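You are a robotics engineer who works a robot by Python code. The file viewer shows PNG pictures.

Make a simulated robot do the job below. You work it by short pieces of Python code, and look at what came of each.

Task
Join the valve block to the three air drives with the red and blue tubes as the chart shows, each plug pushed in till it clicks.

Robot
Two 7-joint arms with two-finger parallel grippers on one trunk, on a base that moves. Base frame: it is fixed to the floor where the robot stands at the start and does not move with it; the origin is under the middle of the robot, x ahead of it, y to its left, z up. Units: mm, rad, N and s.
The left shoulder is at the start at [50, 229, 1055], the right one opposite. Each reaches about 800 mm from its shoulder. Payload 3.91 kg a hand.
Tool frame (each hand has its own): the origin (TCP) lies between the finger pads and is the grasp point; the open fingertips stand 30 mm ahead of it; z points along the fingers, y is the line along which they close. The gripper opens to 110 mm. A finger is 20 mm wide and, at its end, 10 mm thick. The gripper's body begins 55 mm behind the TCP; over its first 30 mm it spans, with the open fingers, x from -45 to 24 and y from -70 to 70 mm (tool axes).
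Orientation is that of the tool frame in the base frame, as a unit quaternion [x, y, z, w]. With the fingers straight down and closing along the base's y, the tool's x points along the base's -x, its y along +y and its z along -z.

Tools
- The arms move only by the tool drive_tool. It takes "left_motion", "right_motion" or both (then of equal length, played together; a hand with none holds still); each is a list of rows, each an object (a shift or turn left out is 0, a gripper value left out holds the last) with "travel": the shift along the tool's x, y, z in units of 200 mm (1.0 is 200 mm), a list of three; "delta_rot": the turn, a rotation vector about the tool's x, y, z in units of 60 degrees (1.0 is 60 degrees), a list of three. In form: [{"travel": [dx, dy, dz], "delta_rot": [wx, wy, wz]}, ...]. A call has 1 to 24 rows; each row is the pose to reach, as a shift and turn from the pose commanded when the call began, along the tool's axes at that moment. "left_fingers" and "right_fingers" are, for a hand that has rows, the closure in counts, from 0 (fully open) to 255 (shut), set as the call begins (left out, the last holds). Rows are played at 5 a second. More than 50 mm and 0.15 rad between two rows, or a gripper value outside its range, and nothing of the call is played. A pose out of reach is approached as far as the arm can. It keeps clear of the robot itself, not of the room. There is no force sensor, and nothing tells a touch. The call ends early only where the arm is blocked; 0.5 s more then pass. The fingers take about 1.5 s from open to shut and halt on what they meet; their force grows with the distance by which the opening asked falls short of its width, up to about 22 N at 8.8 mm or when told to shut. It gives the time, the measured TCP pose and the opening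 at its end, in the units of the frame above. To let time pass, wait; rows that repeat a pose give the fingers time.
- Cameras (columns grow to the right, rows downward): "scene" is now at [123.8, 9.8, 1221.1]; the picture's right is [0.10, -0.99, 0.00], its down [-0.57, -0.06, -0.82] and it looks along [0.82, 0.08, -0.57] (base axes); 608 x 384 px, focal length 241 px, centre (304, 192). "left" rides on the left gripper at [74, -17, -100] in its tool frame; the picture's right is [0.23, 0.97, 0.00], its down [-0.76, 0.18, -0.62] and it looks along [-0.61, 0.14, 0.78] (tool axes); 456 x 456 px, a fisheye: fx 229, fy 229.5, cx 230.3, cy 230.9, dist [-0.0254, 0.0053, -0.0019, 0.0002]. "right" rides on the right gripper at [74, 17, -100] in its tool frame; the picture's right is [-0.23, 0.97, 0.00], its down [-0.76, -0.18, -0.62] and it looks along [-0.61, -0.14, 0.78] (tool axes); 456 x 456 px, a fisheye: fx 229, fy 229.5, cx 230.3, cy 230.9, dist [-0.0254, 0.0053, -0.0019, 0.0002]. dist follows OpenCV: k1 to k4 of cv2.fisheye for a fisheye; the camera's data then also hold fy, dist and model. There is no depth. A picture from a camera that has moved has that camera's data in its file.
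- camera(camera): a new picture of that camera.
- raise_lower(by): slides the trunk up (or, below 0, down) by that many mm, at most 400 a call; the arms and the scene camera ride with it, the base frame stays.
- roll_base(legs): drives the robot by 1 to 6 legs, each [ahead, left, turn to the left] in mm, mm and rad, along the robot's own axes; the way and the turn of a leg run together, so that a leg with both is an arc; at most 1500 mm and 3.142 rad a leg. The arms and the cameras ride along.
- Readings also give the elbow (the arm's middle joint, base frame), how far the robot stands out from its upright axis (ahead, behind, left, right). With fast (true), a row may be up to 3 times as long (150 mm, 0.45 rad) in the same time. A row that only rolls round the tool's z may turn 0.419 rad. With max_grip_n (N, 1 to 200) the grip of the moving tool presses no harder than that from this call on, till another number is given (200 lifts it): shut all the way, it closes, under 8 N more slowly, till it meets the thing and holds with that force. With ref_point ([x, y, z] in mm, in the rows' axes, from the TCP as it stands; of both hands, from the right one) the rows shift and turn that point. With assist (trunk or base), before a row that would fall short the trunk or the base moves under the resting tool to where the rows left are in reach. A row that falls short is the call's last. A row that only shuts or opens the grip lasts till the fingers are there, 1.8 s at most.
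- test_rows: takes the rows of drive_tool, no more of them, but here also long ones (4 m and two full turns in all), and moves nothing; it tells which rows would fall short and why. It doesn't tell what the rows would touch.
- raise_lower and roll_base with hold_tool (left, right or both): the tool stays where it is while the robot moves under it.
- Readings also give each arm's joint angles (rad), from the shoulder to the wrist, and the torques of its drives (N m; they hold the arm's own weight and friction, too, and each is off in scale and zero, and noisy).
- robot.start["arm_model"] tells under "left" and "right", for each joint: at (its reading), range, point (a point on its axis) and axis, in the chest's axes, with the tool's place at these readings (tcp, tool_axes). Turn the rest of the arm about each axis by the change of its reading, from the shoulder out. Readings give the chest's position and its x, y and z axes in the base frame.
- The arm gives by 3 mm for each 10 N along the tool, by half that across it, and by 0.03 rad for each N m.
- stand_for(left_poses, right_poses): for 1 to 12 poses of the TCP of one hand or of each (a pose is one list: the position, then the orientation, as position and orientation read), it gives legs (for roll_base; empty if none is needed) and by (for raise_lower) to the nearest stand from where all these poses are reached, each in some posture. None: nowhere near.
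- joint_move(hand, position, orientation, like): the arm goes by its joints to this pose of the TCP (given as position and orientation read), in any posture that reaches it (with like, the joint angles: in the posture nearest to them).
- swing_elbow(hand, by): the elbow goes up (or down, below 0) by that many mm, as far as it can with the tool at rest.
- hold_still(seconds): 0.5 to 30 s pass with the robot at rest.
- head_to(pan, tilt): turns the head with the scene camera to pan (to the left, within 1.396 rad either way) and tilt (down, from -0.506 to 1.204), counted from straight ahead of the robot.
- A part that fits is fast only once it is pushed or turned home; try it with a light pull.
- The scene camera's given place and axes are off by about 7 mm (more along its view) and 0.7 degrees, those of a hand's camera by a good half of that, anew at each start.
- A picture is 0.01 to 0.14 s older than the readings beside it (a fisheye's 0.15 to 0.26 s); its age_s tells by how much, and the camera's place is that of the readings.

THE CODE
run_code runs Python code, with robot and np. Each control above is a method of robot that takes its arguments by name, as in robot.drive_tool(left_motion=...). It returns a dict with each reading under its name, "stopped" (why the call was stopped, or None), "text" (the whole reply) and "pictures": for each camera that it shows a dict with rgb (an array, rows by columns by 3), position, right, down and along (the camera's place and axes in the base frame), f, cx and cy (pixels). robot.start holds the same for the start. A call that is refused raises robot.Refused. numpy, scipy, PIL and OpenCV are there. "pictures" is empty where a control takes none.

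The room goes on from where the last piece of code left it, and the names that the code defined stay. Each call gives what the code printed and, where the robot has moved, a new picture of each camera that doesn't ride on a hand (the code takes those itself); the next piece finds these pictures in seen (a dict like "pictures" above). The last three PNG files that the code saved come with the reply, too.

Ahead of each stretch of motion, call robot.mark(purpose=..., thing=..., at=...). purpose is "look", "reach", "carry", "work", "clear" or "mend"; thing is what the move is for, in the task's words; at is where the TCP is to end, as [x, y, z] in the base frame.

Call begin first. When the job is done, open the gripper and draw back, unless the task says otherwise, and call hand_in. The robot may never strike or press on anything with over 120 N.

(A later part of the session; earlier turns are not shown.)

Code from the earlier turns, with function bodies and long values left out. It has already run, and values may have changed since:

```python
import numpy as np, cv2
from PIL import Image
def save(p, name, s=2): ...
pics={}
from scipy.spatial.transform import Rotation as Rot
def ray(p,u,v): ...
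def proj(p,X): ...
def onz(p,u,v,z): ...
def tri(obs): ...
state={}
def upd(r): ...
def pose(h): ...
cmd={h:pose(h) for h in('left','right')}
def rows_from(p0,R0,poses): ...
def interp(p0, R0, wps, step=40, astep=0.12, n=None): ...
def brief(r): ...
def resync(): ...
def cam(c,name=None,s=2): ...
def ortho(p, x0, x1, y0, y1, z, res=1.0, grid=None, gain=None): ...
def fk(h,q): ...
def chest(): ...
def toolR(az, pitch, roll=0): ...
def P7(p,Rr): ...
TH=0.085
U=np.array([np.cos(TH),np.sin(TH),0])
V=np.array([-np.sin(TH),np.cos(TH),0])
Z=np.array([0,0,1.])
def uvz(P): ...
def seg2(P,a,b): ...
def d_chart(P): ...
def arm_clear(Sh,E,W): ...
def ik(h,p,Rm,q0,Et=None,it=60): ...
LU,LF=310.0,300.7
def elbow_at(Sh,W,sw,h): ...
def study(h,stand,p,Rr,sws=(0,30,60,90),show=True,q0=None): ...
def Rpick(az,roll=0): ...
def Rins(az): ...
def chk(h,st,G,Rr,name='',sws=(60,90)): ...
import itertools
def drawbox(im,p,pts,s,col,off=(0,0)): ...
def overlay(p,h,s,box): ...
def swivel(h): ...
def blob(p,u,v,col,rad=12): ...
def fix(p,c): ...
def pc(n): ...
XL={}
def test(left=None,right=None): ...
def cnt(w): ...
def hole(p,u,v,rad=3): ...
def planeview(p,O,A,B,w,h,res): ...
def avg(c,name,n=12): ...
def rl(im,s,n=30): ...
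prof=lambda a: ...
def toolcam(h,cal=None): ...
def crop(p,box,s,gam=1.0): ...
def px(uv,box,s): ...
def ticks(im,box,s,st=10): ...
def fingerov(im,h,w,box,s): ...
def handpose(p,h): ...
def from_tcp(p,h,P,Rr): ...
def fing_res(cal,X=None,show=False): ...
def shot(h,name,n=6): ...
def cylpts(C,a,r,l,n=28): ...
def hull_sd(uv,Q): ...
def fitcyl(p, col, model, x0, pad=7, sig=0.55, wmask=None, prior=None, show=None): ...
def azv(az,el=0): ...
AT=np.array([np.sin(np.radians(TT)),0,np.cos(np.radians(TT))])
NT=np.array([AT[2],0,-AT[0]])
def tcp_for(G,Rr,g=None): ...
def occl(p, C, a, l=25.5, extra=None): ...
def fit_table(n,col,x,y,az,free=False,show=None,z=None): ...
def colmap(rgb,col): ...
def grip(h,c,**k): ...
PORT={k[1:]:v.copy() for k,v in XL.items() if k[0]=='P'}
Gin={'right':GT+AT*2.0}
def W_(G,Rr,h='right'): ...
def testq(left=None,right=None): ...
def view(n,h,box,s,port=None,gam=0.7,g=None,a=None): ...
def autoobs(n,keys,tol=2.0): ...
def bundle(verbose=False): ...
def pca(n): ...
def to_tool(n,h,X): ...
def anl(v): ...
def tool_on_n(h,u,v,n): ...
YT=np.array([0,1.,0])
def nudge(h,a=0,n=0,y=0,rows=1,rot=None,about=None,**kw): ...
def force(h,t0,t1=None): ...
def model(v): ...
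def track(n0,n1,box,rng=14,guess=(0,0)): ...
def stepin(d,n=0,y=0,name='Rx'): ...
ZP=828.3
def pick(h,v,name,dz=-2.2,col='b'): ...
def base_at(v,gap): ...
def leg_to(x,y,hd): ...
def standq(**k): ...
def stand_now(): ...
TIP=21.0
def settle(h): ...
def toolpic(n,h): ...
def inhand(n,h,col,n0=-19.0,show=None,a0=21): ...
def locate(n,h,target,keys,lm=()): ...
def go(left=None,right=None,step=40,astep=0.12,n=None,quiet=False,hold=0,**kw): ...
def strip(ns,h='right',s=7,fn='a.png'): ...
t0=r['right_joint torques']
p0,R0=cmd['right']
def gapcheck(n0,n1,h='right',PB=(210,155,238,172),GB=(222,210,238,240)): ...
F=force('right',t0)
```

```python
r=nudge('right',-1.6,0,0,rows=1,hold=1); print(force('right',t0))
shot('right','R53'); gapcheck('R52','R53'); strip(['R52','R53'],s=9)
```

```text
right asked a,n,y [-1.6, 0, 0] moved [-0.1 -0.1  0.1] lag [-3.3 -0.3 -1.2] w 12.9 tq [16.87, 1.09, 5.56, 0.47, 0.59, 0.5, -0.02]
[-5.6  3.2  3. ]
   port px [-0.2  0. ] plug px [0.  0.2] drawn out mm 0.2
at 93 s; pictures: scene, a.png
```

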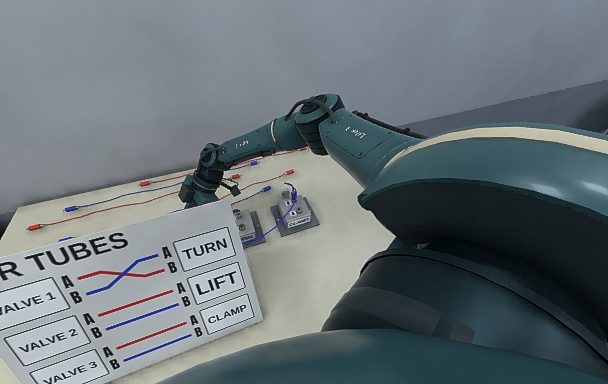

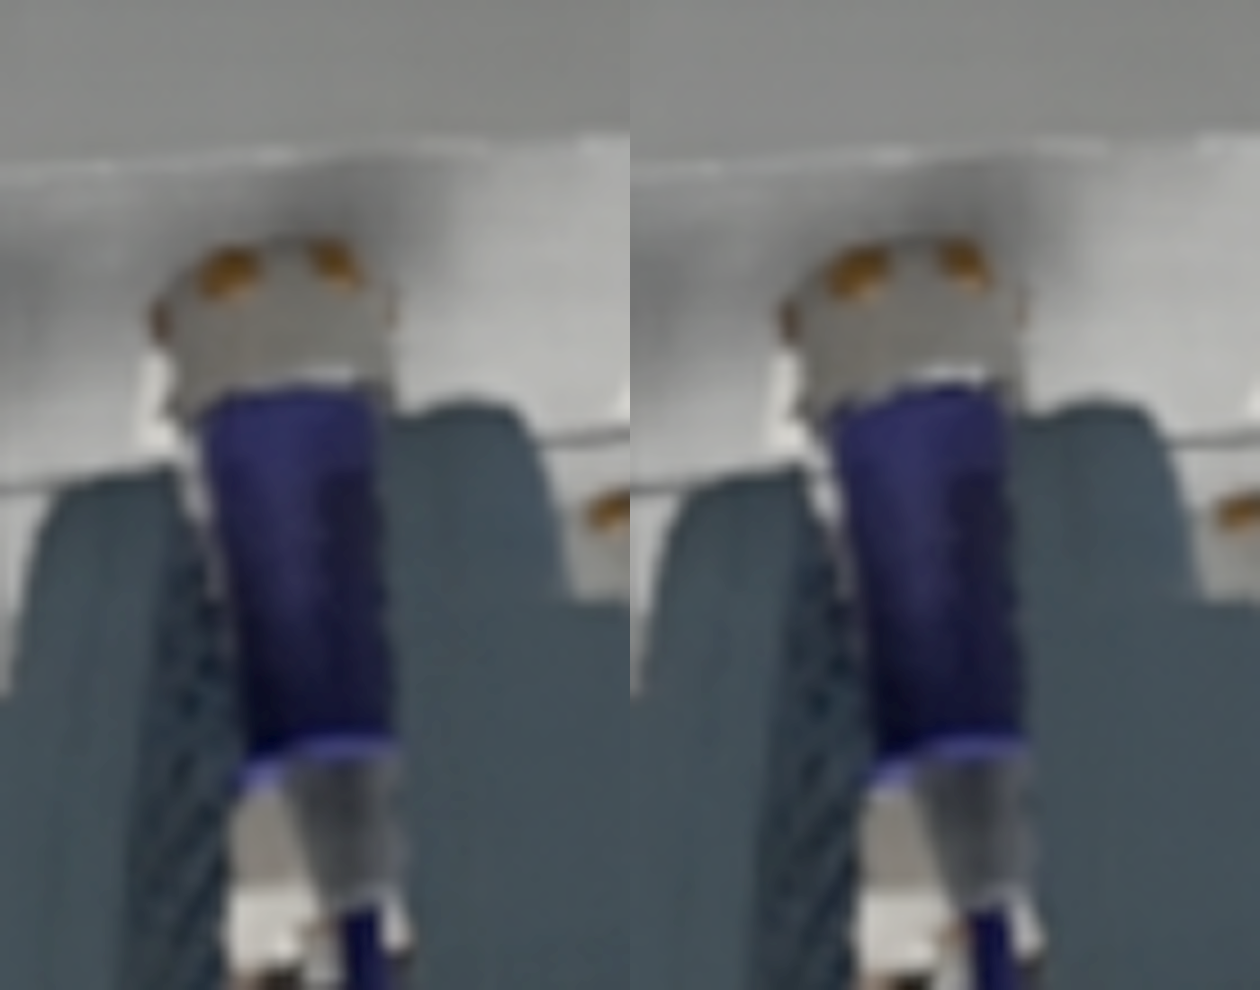

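```python
def xy(u,v,z=0): return u*U+v*V+z*Z
def stand_s(vs,rel,zc,margin=5):
    a=np.radians(rel); gap=162*np.cos(a)+188*np.sin(a)+margin; gap=max(gap,208)
    off=np.array([50*np.cos(a)+229*np.sin(a),50*np.sin(a)-229*np.cos(a)])
    P=xy(401-gap,vs-off[1]); print('gap',round(gap),'shoulder u',round(401-gap+off[0])); return (P[0],P[1],rel+np.degrees(TH),zc)
def chk(h,st,G,Rr,name='',sws=(60,80)):
    print(name,end=' '); return study(h,st,tcp_for(G,Rr),Rr,sws)
print(uvz(onz(pc('S1'),14,335,821)),uvz(tri([(pc('S1'),14,335),(pc('L1'),384,165)])[0]))
st=stand_s(-110,80,1280)
chk('right',st,XL['b1R'],Rpick(-72),'b1R'); chk('right',st,XL['r1R'],Rpick(-78),'r1R')
for k,az in(('2B',-55),('2A',-70),('1A',-58),('1B',-55),('3A',-75),('TA',-70),('TB',-70),('CA',-70),('CA',-110)): chk('right',st,PORT[k]+[0,0,12],Rins(az),k+str(az))
chk('right',st,xy(900,-30,828),Rpick(80),'trail')
```

```text
[387.1 681.8 821. ] [414.7 778.9 741.4]
gap 218 shoulder u 417
b1R d=542
    sw60 clr 96/115 q [0.2, 1.3, -0.9, 1.1, -2.1, 1.5, 2.6]
    sw80 clr 91/115 q [-0.1, 1.1, -0.3, 1.1, -2.4, 1.7, 2.5]
r1R d=579
    sw60 clr 130/114 q [2.7, 2.0, -2.6, 0.9, -2.3, 1.5, 2.3] ERR 158/36
    sw80 clr 128/114 q [2.8, 2.1, -2.6, 0.8, -2.5, 1.5, 2.2] ERR 116/18
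2B-55 d=499
    sw60 clr 116/198 q [0.3, 1.5, -1.0, 1.4, -0.5, 0.6, 1.5]
    sw80 clr 104/198 q [-0.3, 1.3, -0.1, 1.4, -1.0, 0.8, 1.8]
2A-70 d=432
    sw60 clr 69/198 q [2.0, 1.6, -2.6, 1.7, -0.9, 0.2, 2.1] ERR 27/8
    sw80 clr 62/198 q [2.3, 1.9, -2.6, 1.8, -1.4, 0.5, 2.4] ERR 133/16
1A-58 d=482
    sw60 clr 89/198 q [1.2, 1.4, -1.9, 1.5, -0.6, 0.4, 1.7]
    sw80 clr 75/198 q [0.1, 1.3, -0.6, 1.5, -1.1, 0.6, 2.0]
1B-55 d=522
    sw60 clr 109/198 q [1.1, 1.4, -1.8, 1.2, -0.5, 0.6, 1.6]
    sw80 clr 92/198 q [0.3, 1.3, -0.7, 1.2, -0.9, 0.8, 1.8]
3A-75 d=404
    sw60 clr 59/198 q [1.7, 1.8, -2.4, 1.8, -1.1, 0.2, 2.3]
    sw80 clr 57/198 q [2.1, 2.0, -2.6, 1.8, -1.5, 0.5, 2.5] ERR 40/2
TA-70 d=400
    sw60 clr 139/198 q [1.6, 2.2, -2.4, 1.8, -0.8, 0.5, 1.6]
    sw80 clr 139/198 q [1.9, 2.4, -2.4, 1.8, -1.2, 0.8, 1.8]
TB-70 d=437
    sw60 clr 169/198 q [1.6, 2.2, -2.4, 1.7, -0.7, 0.6, 1.5]
    sw80 clr 169/198 q [1.9, 2.4, -2.3, 1.7, -1.1, 0.8, 1.7]
CA-70 d=447
    sw60 clr 253/198 q [1.6, 2.6, -2.3, 1.6, -0.8, 0.9, 1.2] ERR 19/16
    sw80 clr 253/198 q [1.8, 2.6, -2.2, 1.7, -1.1, 1.1, 1.4] ERR 84/64
CA-110 d=377
    sw60 clr 253/198 q [1.6, 2.6, -2.4, 2.0, -0.9, 0.3, 1.7] ERR 111/95
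    sw80 clr 253/198 q [1.7, 2.6, -2.3, 2.1, -1.7, 0.6, -3.0] ERR 184/152
trail d=544
    sw60 clr 203/114 q [2.1, 2.1, -2.6, 1.1, -0.1, 0.6, -2.0] ERR 98/9
    sw80 clr 203/114 q [2.3, 2.3, -2.6, 1.1, -0.6, 0.7, -1.7] ERR 18/1
at 93 s; pictures: none, as the robot has not moved
```

```python
def release(h,w=30):
    r=nudge(h,3.0,0,0,rows=2,**{h+'_fingers':cnt(w)}); resync(); P,R0=cmd[h]
    return (P+R0.apply([0,0,-40])+[0,0,15],R0)
def legs_path(pts):
    x0,y0,h0=state['robot x, y, heading']; out=[]
    for u,v,rel in pts:
        x,y,_=xy(u,v); h1=np.radians(rel)+TH if rel is not None else h0; th=h1-h0; m=h0+th/2; s=np.sinc(th/2/np.pi); dx,dy=x-x0,y-y0
        out.append([float((dx*np.cos(m)+dy*np.sin(m))/s),float((-dx*np.sin(m)+dy*np.cos(m))/s),float(th)]); x0,y0,h0=x,y,h1
    return out
def where():
    x,y,h=state['robot x, y, heading']; q=uvz([x,y,0]); print('base u,v %.0f %.0f gap %.0f rel %.1f'%(q[0],q[1],401-q[0],np.degrees(h-TH)))
robot.mark(purpose="clear",thing="blue plug in valve 3 B",at=[790,0,1040])
b=release('right')
r=go(right=[b,([790,10,1030],toolR(-72,0))],step=30); print(swivel('right'))
shot('right','R54'); save(pics['R54'],'right.png')
```

```text
right asked a,n,y [3.0, 0, 0] moved [-0.8  1.9  0.3] lag [ 0.5 -2.2 -1.6] w 29.9 tq [14.93, -0.12, 5.4, -0.25, 0.46, -0.06, -0.1]
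left [ 282.9  454.6 1259.4] [0.804, -0.595, -0.002, -0.002] w 110.1 elbow [0.2, 524.8, 1376.5] q [2.602, 1.236, -2.114, 2.131, -1.079, 1.785, -0.969]
right [ 791.9    9.1 1029.4] [0.809, -0.588, -0.001, 0.001] w 29.9 elbow [627.4, -222.7, 1323.9] q [1.819, 0.843, -2.166, 1.412, -1.326, 1.203, 2.281]
t 96.3 base [170.2, 22.1, 0.553] chest [169.5, 21.8, 1279.5] stopped None
right swivel 66 d 490 clear 178/362
at 96 s; pictures: scene, right.png
```

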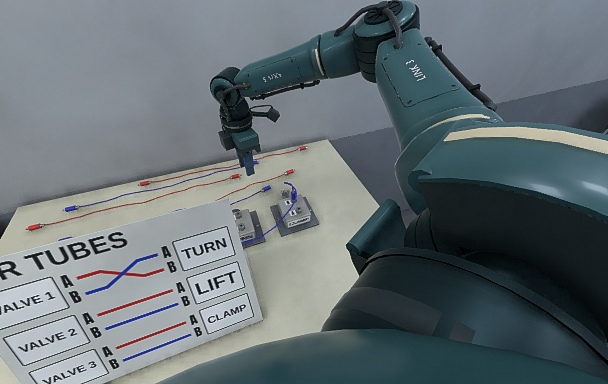

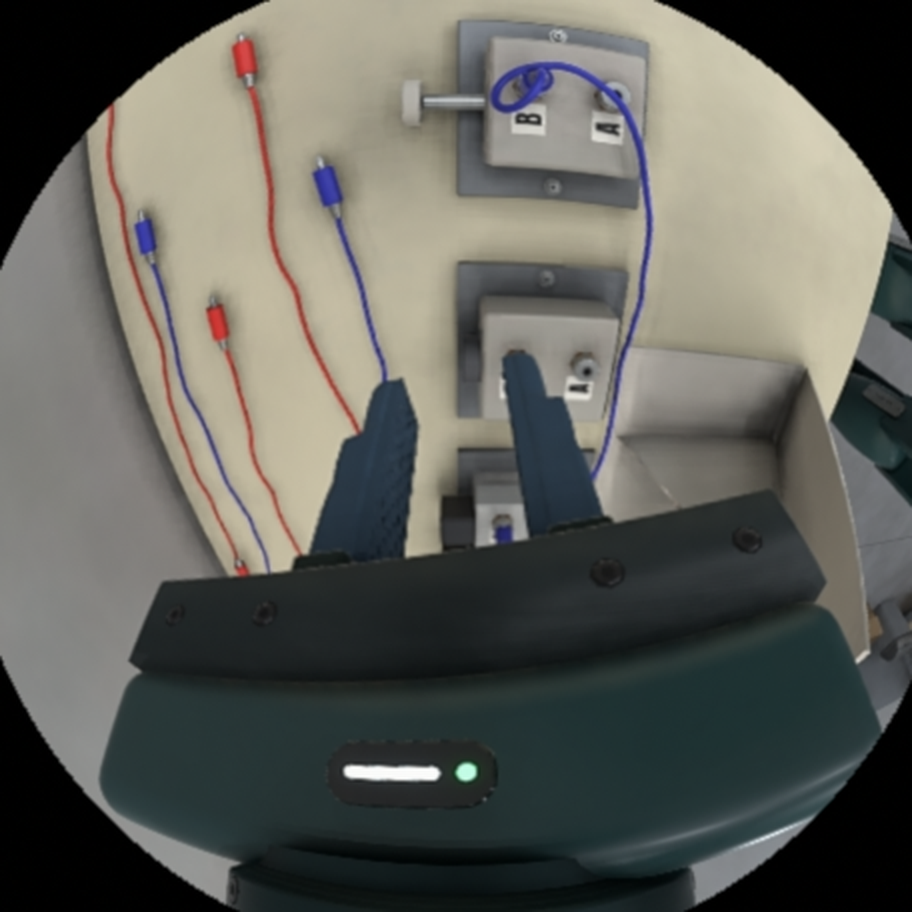

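```python
robot.mark(purpose="reach",thing="plug of the next blue tube",at=tcp_for(XL['b1R']+[0,0,75],Rpick(-72)).tolist())
legs=legs_path([(143,-45,None),(143,-119,75),(171,-119,None)]); print(legs)
r=upd(robot.roll_base(legs=legs,hold_tool='right')); brief(r); resync(); where(); print(swivel('right'))
r=upd(robot.head_to(pan=-1.2,tilt=0.62))
save(shot('right','R55'),'right.png')
```

```text
[[-49.116060452018516, -34.078662026075264, 0.0], [-59.16143654910847, -48.066830799782, 0.8409969389957471], [7.246933262870582, -27.04592313609391, 0.0]]
left [ -69.4  266.4 1258.9] [0.977, -0.212, -0.003, -0.001] w 110.1 elbow [-306.9, 100.5, 1376.2] q [2.604, 1.234, -2.114, 2.129, -1.075, 1.789, -0.969]
right [ 792.1    9.6 1028.3] [0.811, -0.586, 0.0, 0.0] w 29.9 elbow [664.0, -264.9, 1209.5] q [2.033, 2.11, -1.991, 1.864, -1.799, 1.62, 2.45]
t 106.3 base [175.8, -101.2, 1.402] chest [180.5, -103.6, 1279.9] stopped None
base u,v 167 -116 gap 234 rel 75.5
right swivel 100 d 396 clear 173/340
at 108 s; pictures: scene, right.png
```

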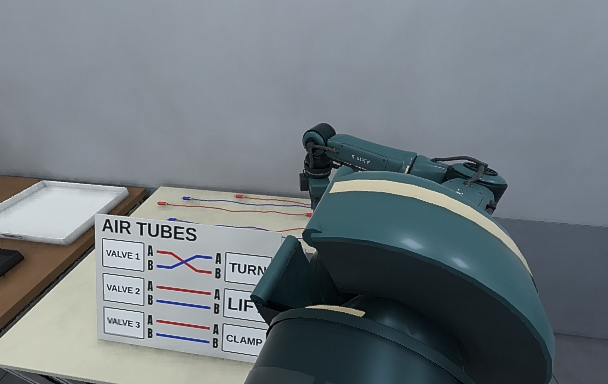

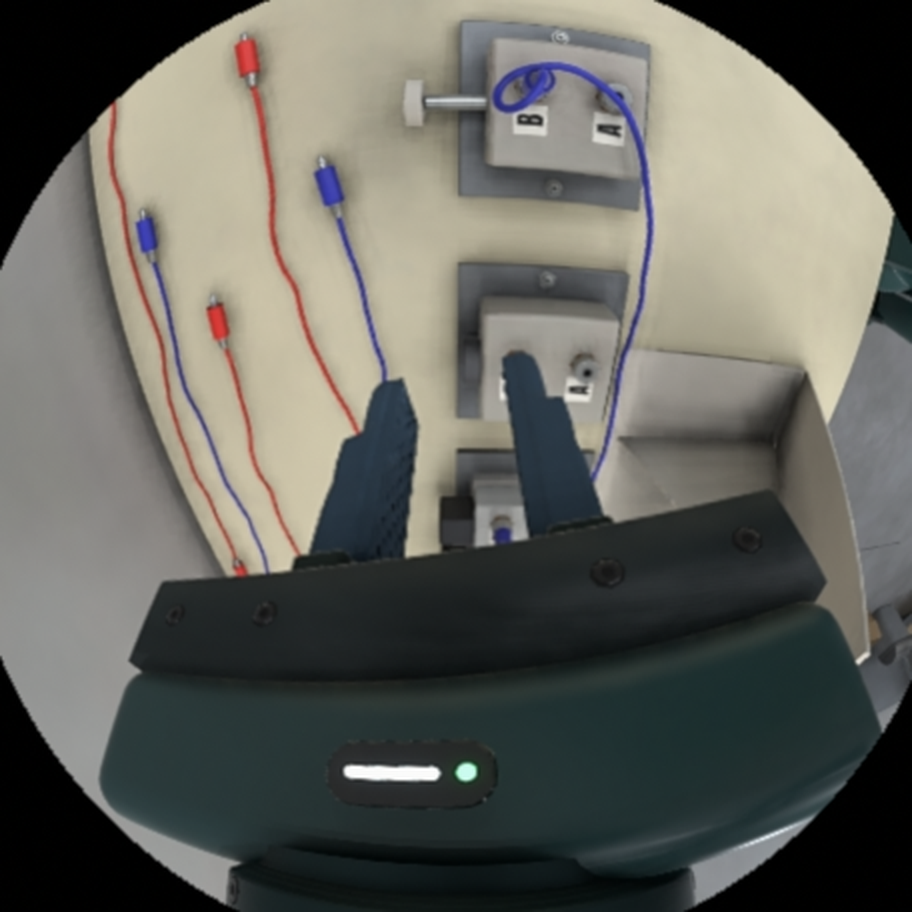

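```python
vb=fit_table('R55','b',*XL['b1R'][:2],-72,show='a.png'); vr=fit_table('R55','r',*XL['r1R'][:2],-78); print(vb,vr)
Rr=Rpick(vb[2]); G=np.array([vb[0],vb[1],ZP])
print(testq(right=[(tcp_for(G+[0,0,75],Rr),Rr),(tcp_for(G,Rr),Rr)]))
def branches(h,st,G,Rr,name,sws=(45,60,75,90,105)):
    x,y,hd,zc=st; C=Rot.from_euler('z',hd,degrees=True).as_matrix(); c=np.array([x,y,zc]); p=tcp_for(G,Rr)
    Sh=c+C@np.array([50,229 if h=='left' else -229,0]); W=p-190*Rr.as_matrix()[:,2]; s=f"{name:8s} d={np.linalg.norm(W-Sh):.0f} "
    for sw in sws:
        E=elbow_at(Sh,W,sw,h)
        if E is None: break
        e=C.T@(E-Sh)/LU; lat=e[1]*(1 if h=='left' else -1)
        s+=f"| sw{sw} fwd{np.degrees(np.arctan2(e[0],lat)):4.0f} up{np.degrees(np.arcsin(e[2])):4.0f} clr{arm_clear(Sh,E,W)[0]:4.0f} "
    print(s)
for zc in(1280,1180,1100):
    st=(*stand_now()[:3],zc); print('--',zc)
    branches('right',st,G,Rr,'b1R'); branches('right',st,XL['r1R'],Rpick(vr[2]),'r1R')
    for k,az in(('2B',-55),('2A',-70),('1A',-58),('3A',-75),('TB',-70),('CA',-60)): branches('right',st,PORT[k]+[0,0,12],Rins(az),k)
    branches('right',st,xy(900,-30,828),Rpick(80),'trail')
```

```text
[879.7 -42.3 -72.4] [ 941.1 -140.   -76.6]
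every row is in reach
-- 1280
b1R      d=558 | sw45 fwd  19 up -16 clr  86 | sw60 fwd  15 up -20 clr  87 | sw75 fwd  11 up -25 clr  85 | sw90 fwd   9 up -31 clr  80 | sw105 fwd   8 up -36 clr  70 
r1R      d=588 | sw45 fwd  11 up -20 clr 123 | sw60 fwd   8 up -23 clr 125 | sw75 fwd   6 up -27 clr 125 | sw90 fwd   5 up -30 clr 122 | sw105 fwd   5 up -34 clr 115 
2B       d=516 | sw45 fwd  18 up  -2 clr 115 | sw60 fwd  13 up  -8 clr 110 | sw75 fwd   8 up -14 clr 102 | sw90 fwd   6 up -22 clr  93 | sw105 fwd   4 up -30 clr  81 
2A       d=449 | sw45 fwd  15 up   2 clr  69 | sw60 fwd   8 up  -5 clr  67 | sw75 fwd   2 up -13 clr  62 | sw90 fwd  -3 up -22 clr  55 | sw105 fwd  -6 up -32 clr  46 
1A       d=500 | sw45 fwd  25 up  -1 clr  87 | sw60 fwd  19 up  -7 clr  83 | sw75 fwd  15 up -14 clr  74 | sw90 fwd  11 up -22 clr  60 | sw105 fwd  10 up -30 clr  46 
3A       d=418 | sw45 fwd   5 up   3 clr  59 | sw60 fwd  -3 up  -4 clr  59 | sw75 fwd  -9 up -13 clr  58 | sw90 fwd -15 up -22 clr  56 | sw105 fwd -19 up -32 clr  51 
TB       d=446 | sw45 fwd -16 up   2 clr 169 | sw60 fwd -23 up  -5 clr 169 | sw75 fwd -29 up -13 clr 169 | sw90 fwd -34 up -22 clr 169 | sw105 fwd -37 up -32 clr 168 
CA       d=463 | sw45 fwd -38 up   1 clr 267 | sw60 fwd -45 up  -5 clr 268 | sw75 fwd -51 up -13 clr 267 | sw90 fwd -55 up -22 clr 266 | sw105 fwd -58 up -31 clr 263 
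trail    d=552 | sw45 fwd -11 up -15 clr 206 | sw60 fwd -16 up -19 clr 211 | sw75 fwd -20 up -25 clr 212 | sw90 fwd -23 up -31 clr 210 | sw105 fwd -24 up -37 clr 204 
-- 1180
b1R      d=510 | sw45 fwd  14 up   0 clr 100 | sw60 fwd   8 up  -6 clr 105 | sw75 fwd   4 up -13 clr 103 | sw90 fwd   1 up -20 clr  97 | sw105 fwd  -0 up -28 clr  87 
r1R      d=542 | sw45 fwd   4 up  -3 clr 133 | sw60 fwd  -0 up  -8 clr 140 | sw75 fwd  -4 up -14 clr 145 | sw90 fwd  -6 up -20 clr 146 | sw105 fwd  -7 up -27 clr 144 
2B       d=481 | sw45 fwd  14 up  12 clr 109 | sw60 fwd   8 up   5 clr 107 | sw75 fwd   4 up  -3 clr 104 | sw90 fwd   2 up -12 clr  99 | sw105 fwd   1 up -21 clr  89 
2A       d=408 | sw45 fwd  11 up  17 clr  65 | sw60 fwd   3 up   8 clr  64 | sw75 fwd  -2 up  -2 clr  62 | sw90 fwd  -5 up -12 clr  57 | sw105 fwd  -7 up -23 clr  50 
1A       d=463 | sw45 fwd  21 up  13 clr  82 | sw60 fwd  15 up   6 clr  79 | sw75 fwd  11 up  -3 clr  72 | sw90 fwd   8 up -12 clr  65 | sw105 fwd   7 up -22 clr  53 
3A       d=374 | sw45 fwd   1 up  18 clr  58 | sw60 fwd  -7 up   9 clr  58 | sw75 fwd -13 up  -1 clr  57 | sw90 fwd -17 up -12 clr  56 | sw105 fwd -19 up -24 clr  53 
TB       d=405 | sw45 fwd -20 up  17 clr 169 | sw60 fwd -28 up   8 clr 169 | sw75 fwd -33 up  -2 clr 169 | sw90 fwd -36 up -12 clr 169 | sw105 fwd -38 up -23 clr 169 
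CA       d=423 | sw45 fwd -42 up  16 clr 218 | sw60 fwd -49 up   8 clr 218 | sw75 fwd -54 up  -2 clr 218 | sw90 fwd -58 up -12 clr 218 | sw105 fwd -59 up -23 clr 218 
trail    d=502 | sw45 fwd -17 up   1 clr 190 | sw60 fwd -22 up  -5 clr 196 | sw75 fwd -27 up -12 clr 200 | sw90 fwd -30 up -20 clr 200 | sw105 fwd -31 up -28 clr 197 
-- 1100
b1R      d=482 | sw45 fwd  11 up  11 clr 100 | sw60 fwd   5 up   4 clr 106 | sw75 fwd   1 up  -4 clr 106 | sw90 fwd  -2 up -12 clr 102 | sw105 fwd  -2 up -21 clr  93 
r1R      d=517 | sw45 fwd   1 up   9 clr 128 | sw60 fwd  -4 up   2 clr 139 | sw75 fwd  -8 up  -5 clr 145 | sw90 fwd -10 up -12 clr 146 | sw105 fwd -10 up -20 clr 142 
2B       d=466 | sw45 fwd  11 up  22 clr  97 | sw60 fwd   6 up  14 clr 100 | sw75 fwd   2 up   5 clr 103 | sw90 fwd   1 up  -4 clr 100 | sw105 fwd   1 up -14 clr  92 
2A       d=391 | sw45 fwd   6 up  27 clr  57 | sw60 fwd  -0 up  17 clr  59 | sw75 fwd  -4 up   7 clr  59 | sw90 fwd  -6 up  -4 clr  57 | sw105 fwd  -6 up -16 clr  52 
1A       d=448 | sw45 fwd  18 up  23 clr  70 | sw60 fwd  12 up  15 clr  68 | sw75 fwd   9 up   6 clr  68 | sw90 fwd   7 up  -4 clr  65 | sw105 fwd   7 up -14 clr  56 
3A       d=356 | sw45 fwd  -4 up  29 clr  56 | sw60 fwd -11 up  19 clr  57 | sw75 fwd -15 up   7 clr  57 | sw90 fwd -17 up  -4 clr  56 | sw105 fwd -18 up -16 clr  54 
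TB       d=388 | sw45 fwd -25 up  27 clr 169 | sw60 fwd -31 up  18 clr 169 | sw75 fwd -35 up   7 clr 169 | sw90 fwd -37 up  -4 clr 169 | sw105 fwd -37 up -16 clr 169 
CA       d=407 | sw45 fwd -46 up  26 clr 185 | sw60 fwd -53 up  17 clr 185 | sw75 fwd -57 up   7 clr 185 | sw90 fwd -58 up  -4 clr 185 | sw105 fwd -58 up -15 clr 185 
trail    d=475 | sw45 fwd -20 up  12 clr 176 | sw60 fwd -26 up   5 clr 180 | sw75 fwd -30 up  -3 clr 181 | sw90 fwd -33 up -12 clr 180 | sw105 fwd -33 up -22 clr 177
at 108 s; pictures: scene, a.png
```

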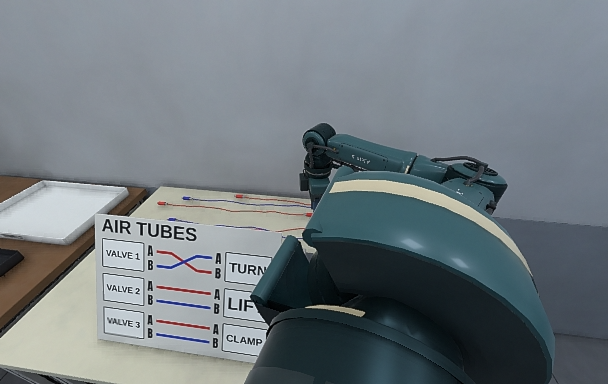

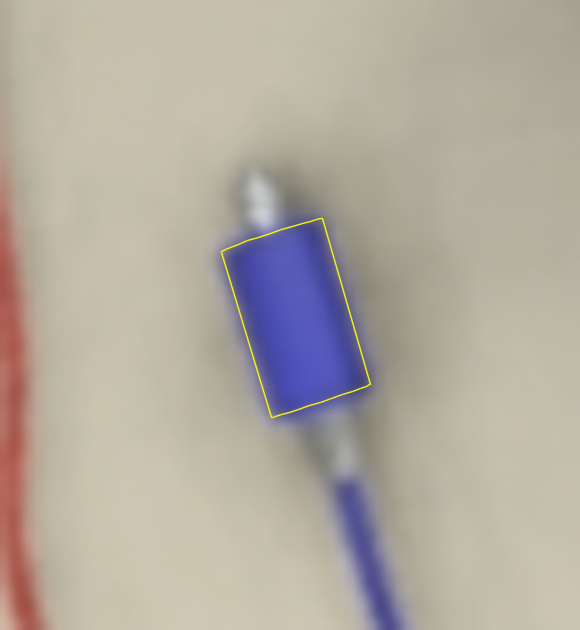

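```python
resync(); pre=tcp_for(G+[0,0,205],Rr)
print(testq(right=[(pre,Rr)]))
robot.mark(purpose="reach",thing="plug of the second blue tube",at=tcp_for(G+[0,0,75],Rr).tolist())
r=go(right=[(pre,Rr)],right_fingers=cnt(34)); print(swivel('right'))
r=upd(robot.raise_lower(by=-130)); brief(r); resync(); print(swivel('right'))
shot('right','R56'); save(pics['R56'],'right.png')
vb=fit_table('R56','b',*vb); print(vb)
Rr=Rpick(vb[2]); G=np.array([vb[0],vb[1],ZP]); print(testq(right=[(tcp_for(G,Rr),Rr)]))
```

```text
every row is in reach
left [ -69.5  266.2 1258.9] [0.977, -0.212, -0.003, -0.002] w 110.1 elbow [-306.9, 100.5, 1376.2] q [2.604, 1.234, -2.114, 2.129, -1.075, 1.789, -0.969]
right [ 874.   -23.  1052.8] [0.731, -0.536, 0.341, 0.25] w 33.9 elbow [718.6, -147.7, 1269.2] q [1.737, 1.639, -2.056, 1.478, -2.07, 1.963, 2.484]
t 109.6 base [175.9, -101.1, 1.402] chest [180.4, -103.8, 1279.9] stopped None
right swivel 77 d 477 clear 164/318
left [ -69.   268.1 1130.2] [0.977, -0.212, -0.003, -0.002] w 110.1 elbow [-308.3, 102.8, 1247.0] q [2.599, 1.237, -2.112, 2.133, -1.08, 1.785, -0.967]
right [873.4 -22.3 923.9] [0.732, -0.535, 0.341, 0.248] w 33.9 elbow [721.4, -148.3, 1140.0] q [1.84, 1.642, -2.154, 1.48, -2.077, 1.967, 2.484]
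t 111.7 base [175.9, -101.2, 1.402] chest [179.8, -104.2, 1150.8] stopped None
right swivel 77 d 477 clear 117/189
[879.1 -42.4 -71.9]
every row is in reach
at 112 s; pictures: scene, right.png
```

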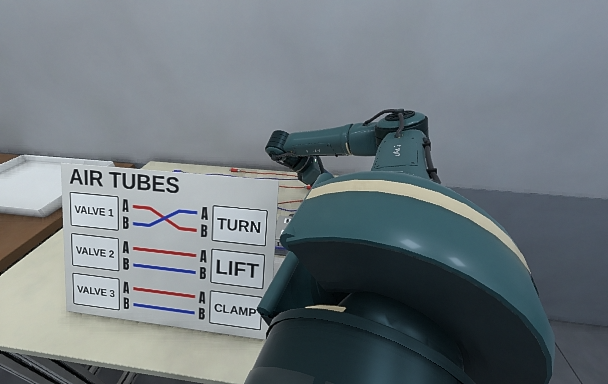

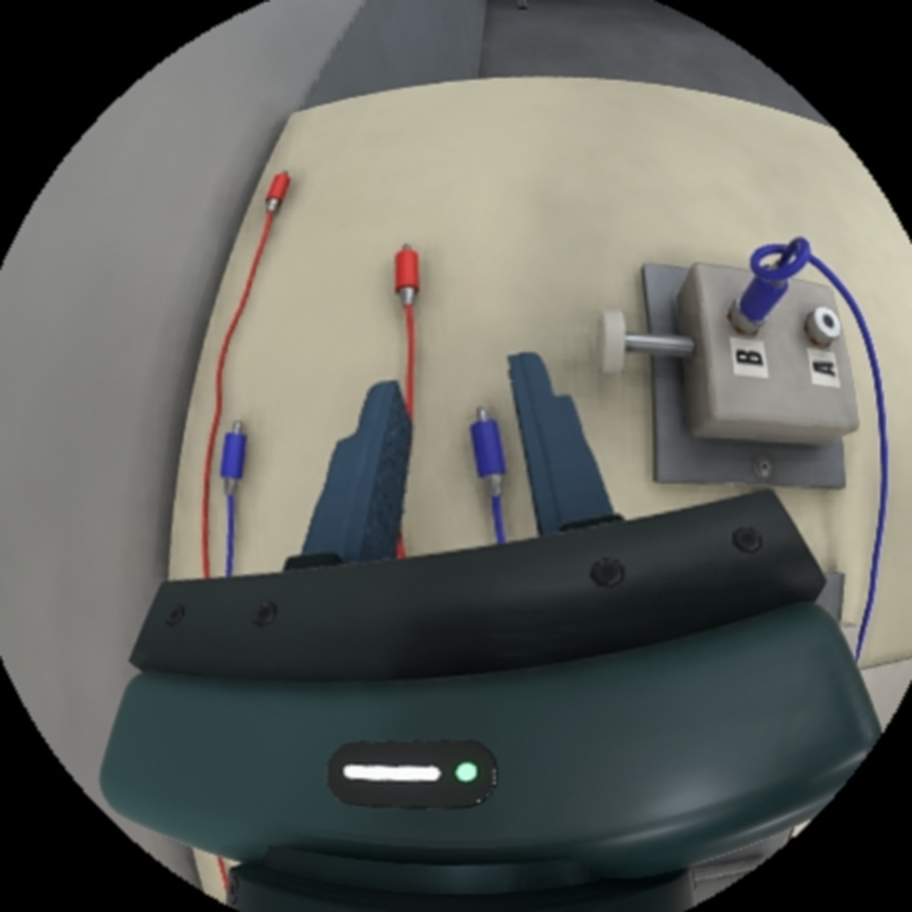

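```python
def pick(h,v,name,col,dz=-2.2):
    resync(); G=np.array([v[0],v[1],ZP+dz]); Rr=Rpick(v[2]); tgt=tcp_for(G,Rr)
    r=go(**{h:[(tgt+[0,0,12],Rr),(tgt,Rr)]},step=22,quiet=True); print('lag',tgt-pose(h)[0],swivel(h),r[h+'_joint angles'])
    if r['stopped']: return
    r=grip(h,255); shot(h,name)
    tip=inhand(name,h,col); strip(['R6',name],h,s=9); return tip
robot.mark(purpose="reach",thing="plug of the second blue tube",at=tcp_for(G,Rr).tolist())
tip=pick('right',vb,'R57','b')
az=-55; P,R0=cmd['right']
wps=[(P+[0,0,60],R0),W_([850,90,1000],toolR(-65,10)),W_(PORT['2B']+[30,-10,125],Rins(az)),W_(PORT['2B']+[0,0,TIP+16],Rins(az))]
print(testq(right=wps+[W_(PORT['2B'],Rins(az))]))
```

```text
lag [-2.5  2.1 -0.9] right swivel 60 d 498 clear 107/112 [1.656, 1.511, -2.281, 1.37, -1.929, 1.695, 2.599]
right width 13.2 [874.4, -25.1, 846.9] None
in hand a,y,skew [18.4 -0.1  4.4] tip [ 39.4 -19.    1.5]
every row is in reach
at 114 s; pictures: scene, a.png
```

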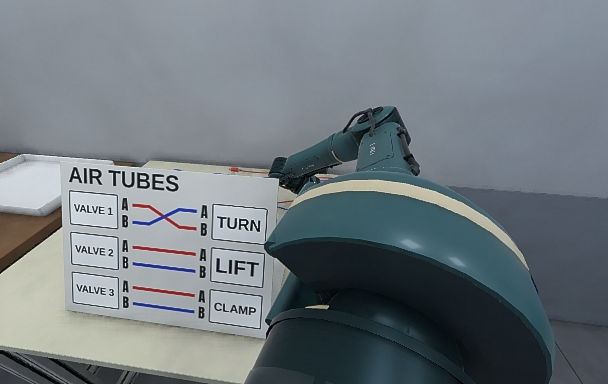

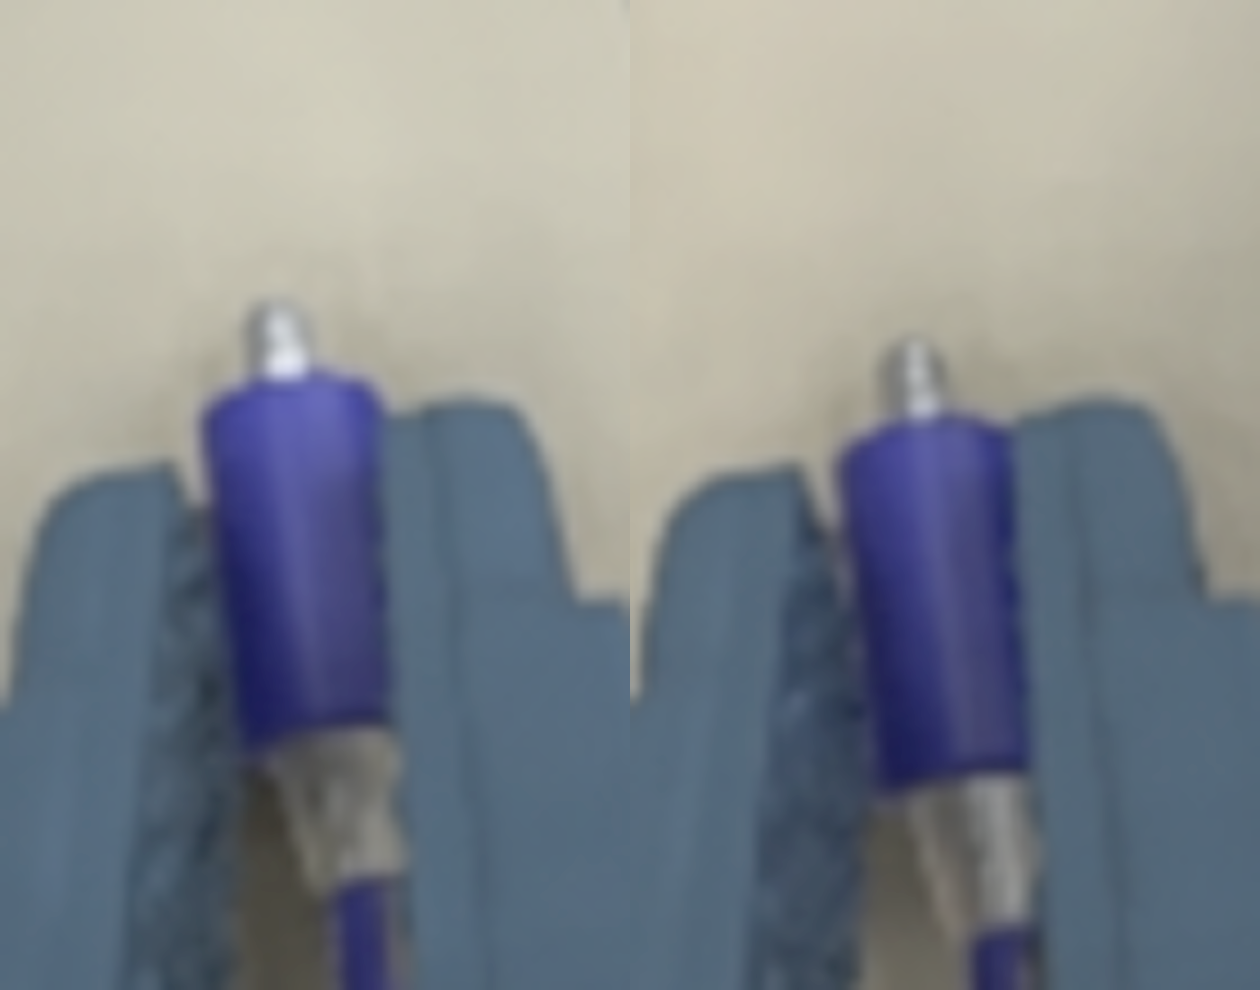

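```python
def inhand(n,h,col,n0=-19.0,show=None,a0=20):
    p=toolpic(n,h); w=state[h+'_width']/2+0.3
    model=lambda v:(v[0]*AT+n0*NT+v[1]*YT,AT,6.7,24.0)
    fin=[proj(p,np.array(list(itertools.product((-9,9.3),(sg*(w+d),sg*(w+10)),(-30,30.3))))) for sg,d in(((1,0),(-1,1.5)) if h=='right' else ((-1,0),(1,1.5)))]
    v=np.array([a0,0.])
    for _ in range(2):
        C,a,_,_=model(v); v=fitcyl(p,col,model,v,wmask=occl(p,C,a,24,fin[:1]),show=show,prior=lambda v:np.array([v[1]/0.15]))
    Gin[h]=model(v)[0]; tip=np.array([v[0]+21,n0,v[1]])
    print('in hand a,y',v.round(2),'tip',tip); return tip
tip=inhand('R57','right','b')
wps=[(P+[0,0,60],R0),W_([850,90,1000],toolR(-65,10)),W_(PORT['2B']+[30,-10,125],Rins(az)),W_(PORT['2B']+[0,0,TIP+16],Rins(az))]
robot.mark(purpose="carry",thing="blue plug to valve 2 B",at=wps[-1][0].tolist())
r=go(right=wps[:3],step=35); print(swivel('right'))
save(shot('right','R58'),'right.png')
```

```text
in hand a,y [18.4  0.1] tip [ 39.4 -19.    0.1]
left [ -70.4  267.2 1129.1] [0.977, -0.212, -0.003, -0.002] w 110.1 elbow [-309.0, 103.7, 1244.0] q [2.602, 1.234, -2.11, 2.126, -1.073, 1.792, -0.969]
right [ 775.5  233.8 1021.3] [0.834, -0.434, -0.301, -0.16] w 13.2 elbow [722.7, -139.0, 1142.0] q [1.911, 1.618, -1.831, 1.429, -1.014, 1.257, 2.1]
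t 117.4 base [175.9, -101.2, 1.402] chest [179.4, -103.8, 1148.0] stopped None
right swivel 95 d 487 clear 131/272
at 118 s; pictures: scene, right.png
```

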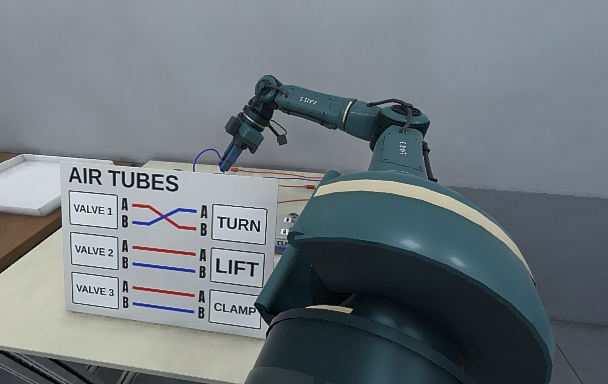

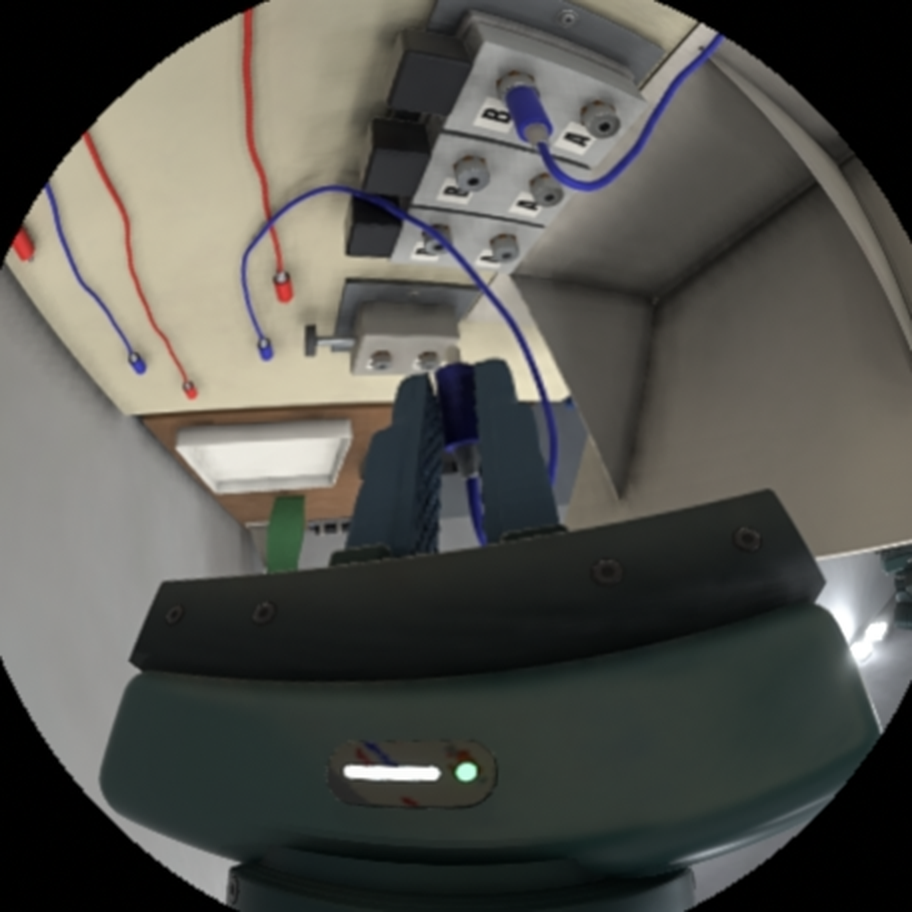

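```python
resync(); az=-58
r=go(right=[W_(PORT['2B']+[0,0,60],Rins(az)),W_(PORT['2B']+[0,0,TIP+16],Rins(az))],step=25,hold=1); print(swivel('right'))
save(shot('right','R59'),'right.png')
tip=inhand('R59','right','b')
box=(180,90,290,245)
Image.fromarray(np.concatenate([view('R59','right',box,7,['3A','2B','2A','1A','1B']),crop(pics['R59'],box,7,0.7)],1)).save('a.png')
```

```text
left [ -68.6  267.7 1127.9] [0.977, -0.212, -0.003, -0.002] w 110.1 elbow [-309.0, 103.7, 1244.0] q [2.602, 1.234, -2.11, 2.126, -1.073, 1.792, -0.969]
right [742.5 242.4 932.3] [0.821, -0.458, -0.298, -0.165] w 13.2 elbow [721.1, -142.0, 1142.3] q [1.738, 1.62, -1.951, 1.557, -0.97, 0.923, 2.091]
t 119.1 base [175.9, -101.2, 1.402] chest [179.5, -103.7, 1148.0] stopped None
right swivel 81 d 462 clear 103/221
in hand a,y [17.9  0.5] tip [ 38.9 -19.    0.5]
at 119 s; pictures: scene, right.png, a.png
```

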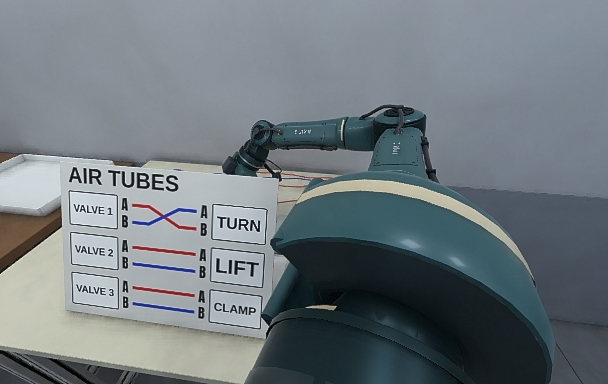

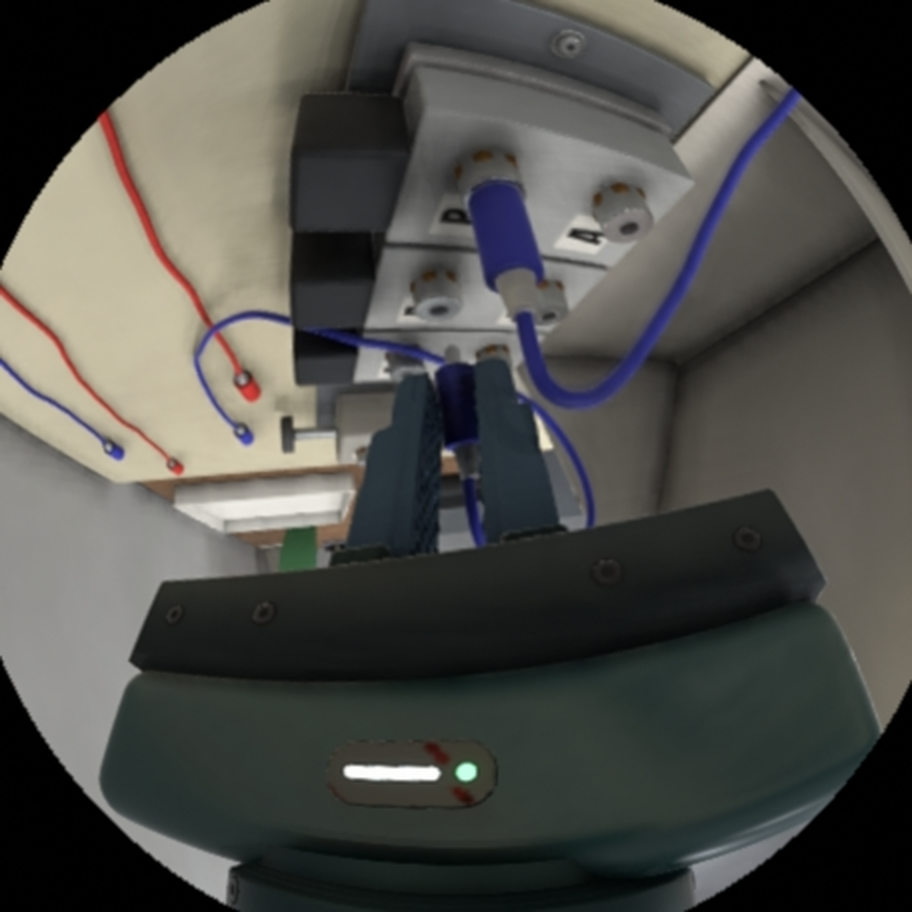

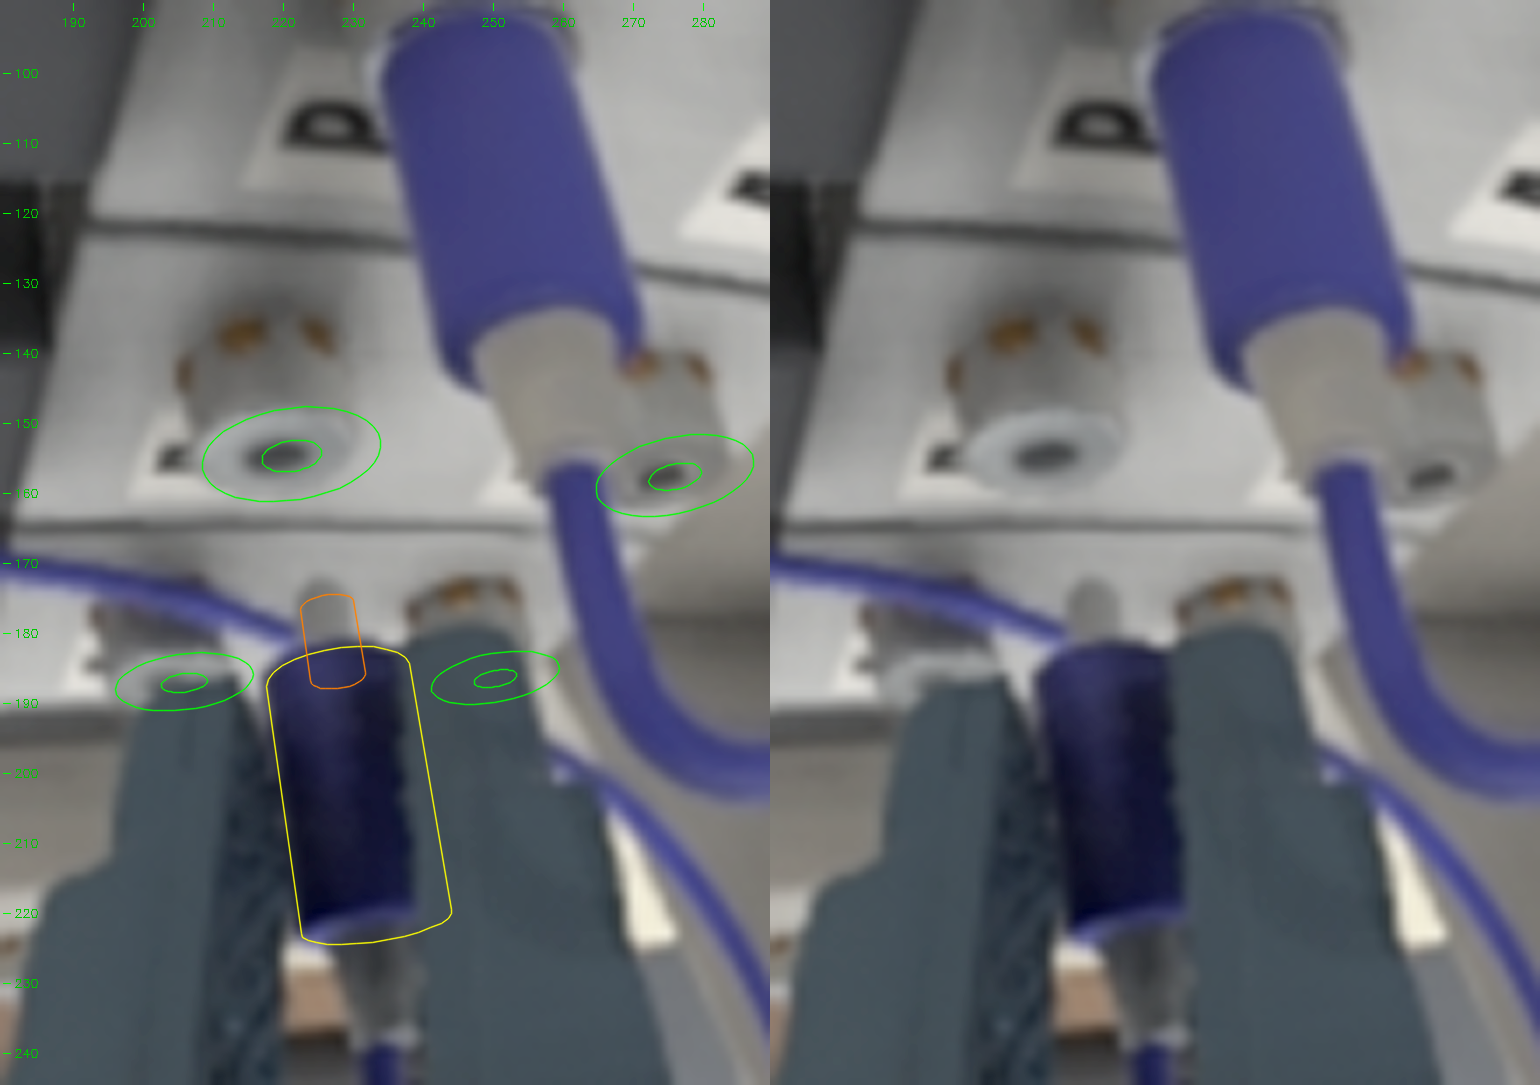

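```python
def to_mouth(n,h,target,keys,nip,name,n0=-19.0,lm=(),gap=1.8,do=True):
    t=tool_on_n(h,*nip,n0); tip=np.array([t[0]+2.0,n0,t[2]]); print('tip',tip)
    pt=locate(n,h,target,keys,lm); d=pt-tip; print('offset',d)
    if not do: return
    resync(); robot.mark(purpose="work",thing=WHAT,at=(pose(h)[0]-[0,0,d[0]+9]).tolist())
    r=nudge(h,round(d[0]-gap,1),round(d[1],1),round(d[2],1),rows=2,hold=1); T0[h]=r[h+'_joint torques']
    shot(h,name); im=crop(pics[name],(200,145,260,205),14,0.7); ticks(im,(200,145,260,205),14,5); Image.fromarray(im).save('a.png')
T0={}; WHAT="blue plug into valve 2 B"
to_mouth('R59','right','2B',['2B','2A','3A'],(225.9,176.3),'R60')
```

```text
tip [ 39.3 -19.    0.3]
2B [221.2 154.7] [-2. -0.] | 2A [276.  157.6] [-2.1 -0.1] | 3A [315.8 113.9] [-1.6 -0.3] | 
 adj [ 1.1 -0.1  0.4 -0.2  2.2 -0. ] res [ 0.   0.   0.3 -0.  -0.2  0. ] port in tool [ 54.9 -18.6  -2. ]
offset [15.6  0.4 -2.3]
right asked a,n,y [np.float64(13.8), np.float64(0.4), np.float64(-2.3)] moved [14.8  0.2 -2.2] lag [-1.   0.2 -0.1] w 13.2 tq [6.2, -1.96, 6.81, 0.7, 0.49, -0.46, -0.11]
at 120 s; pictures: scene, a.png
```

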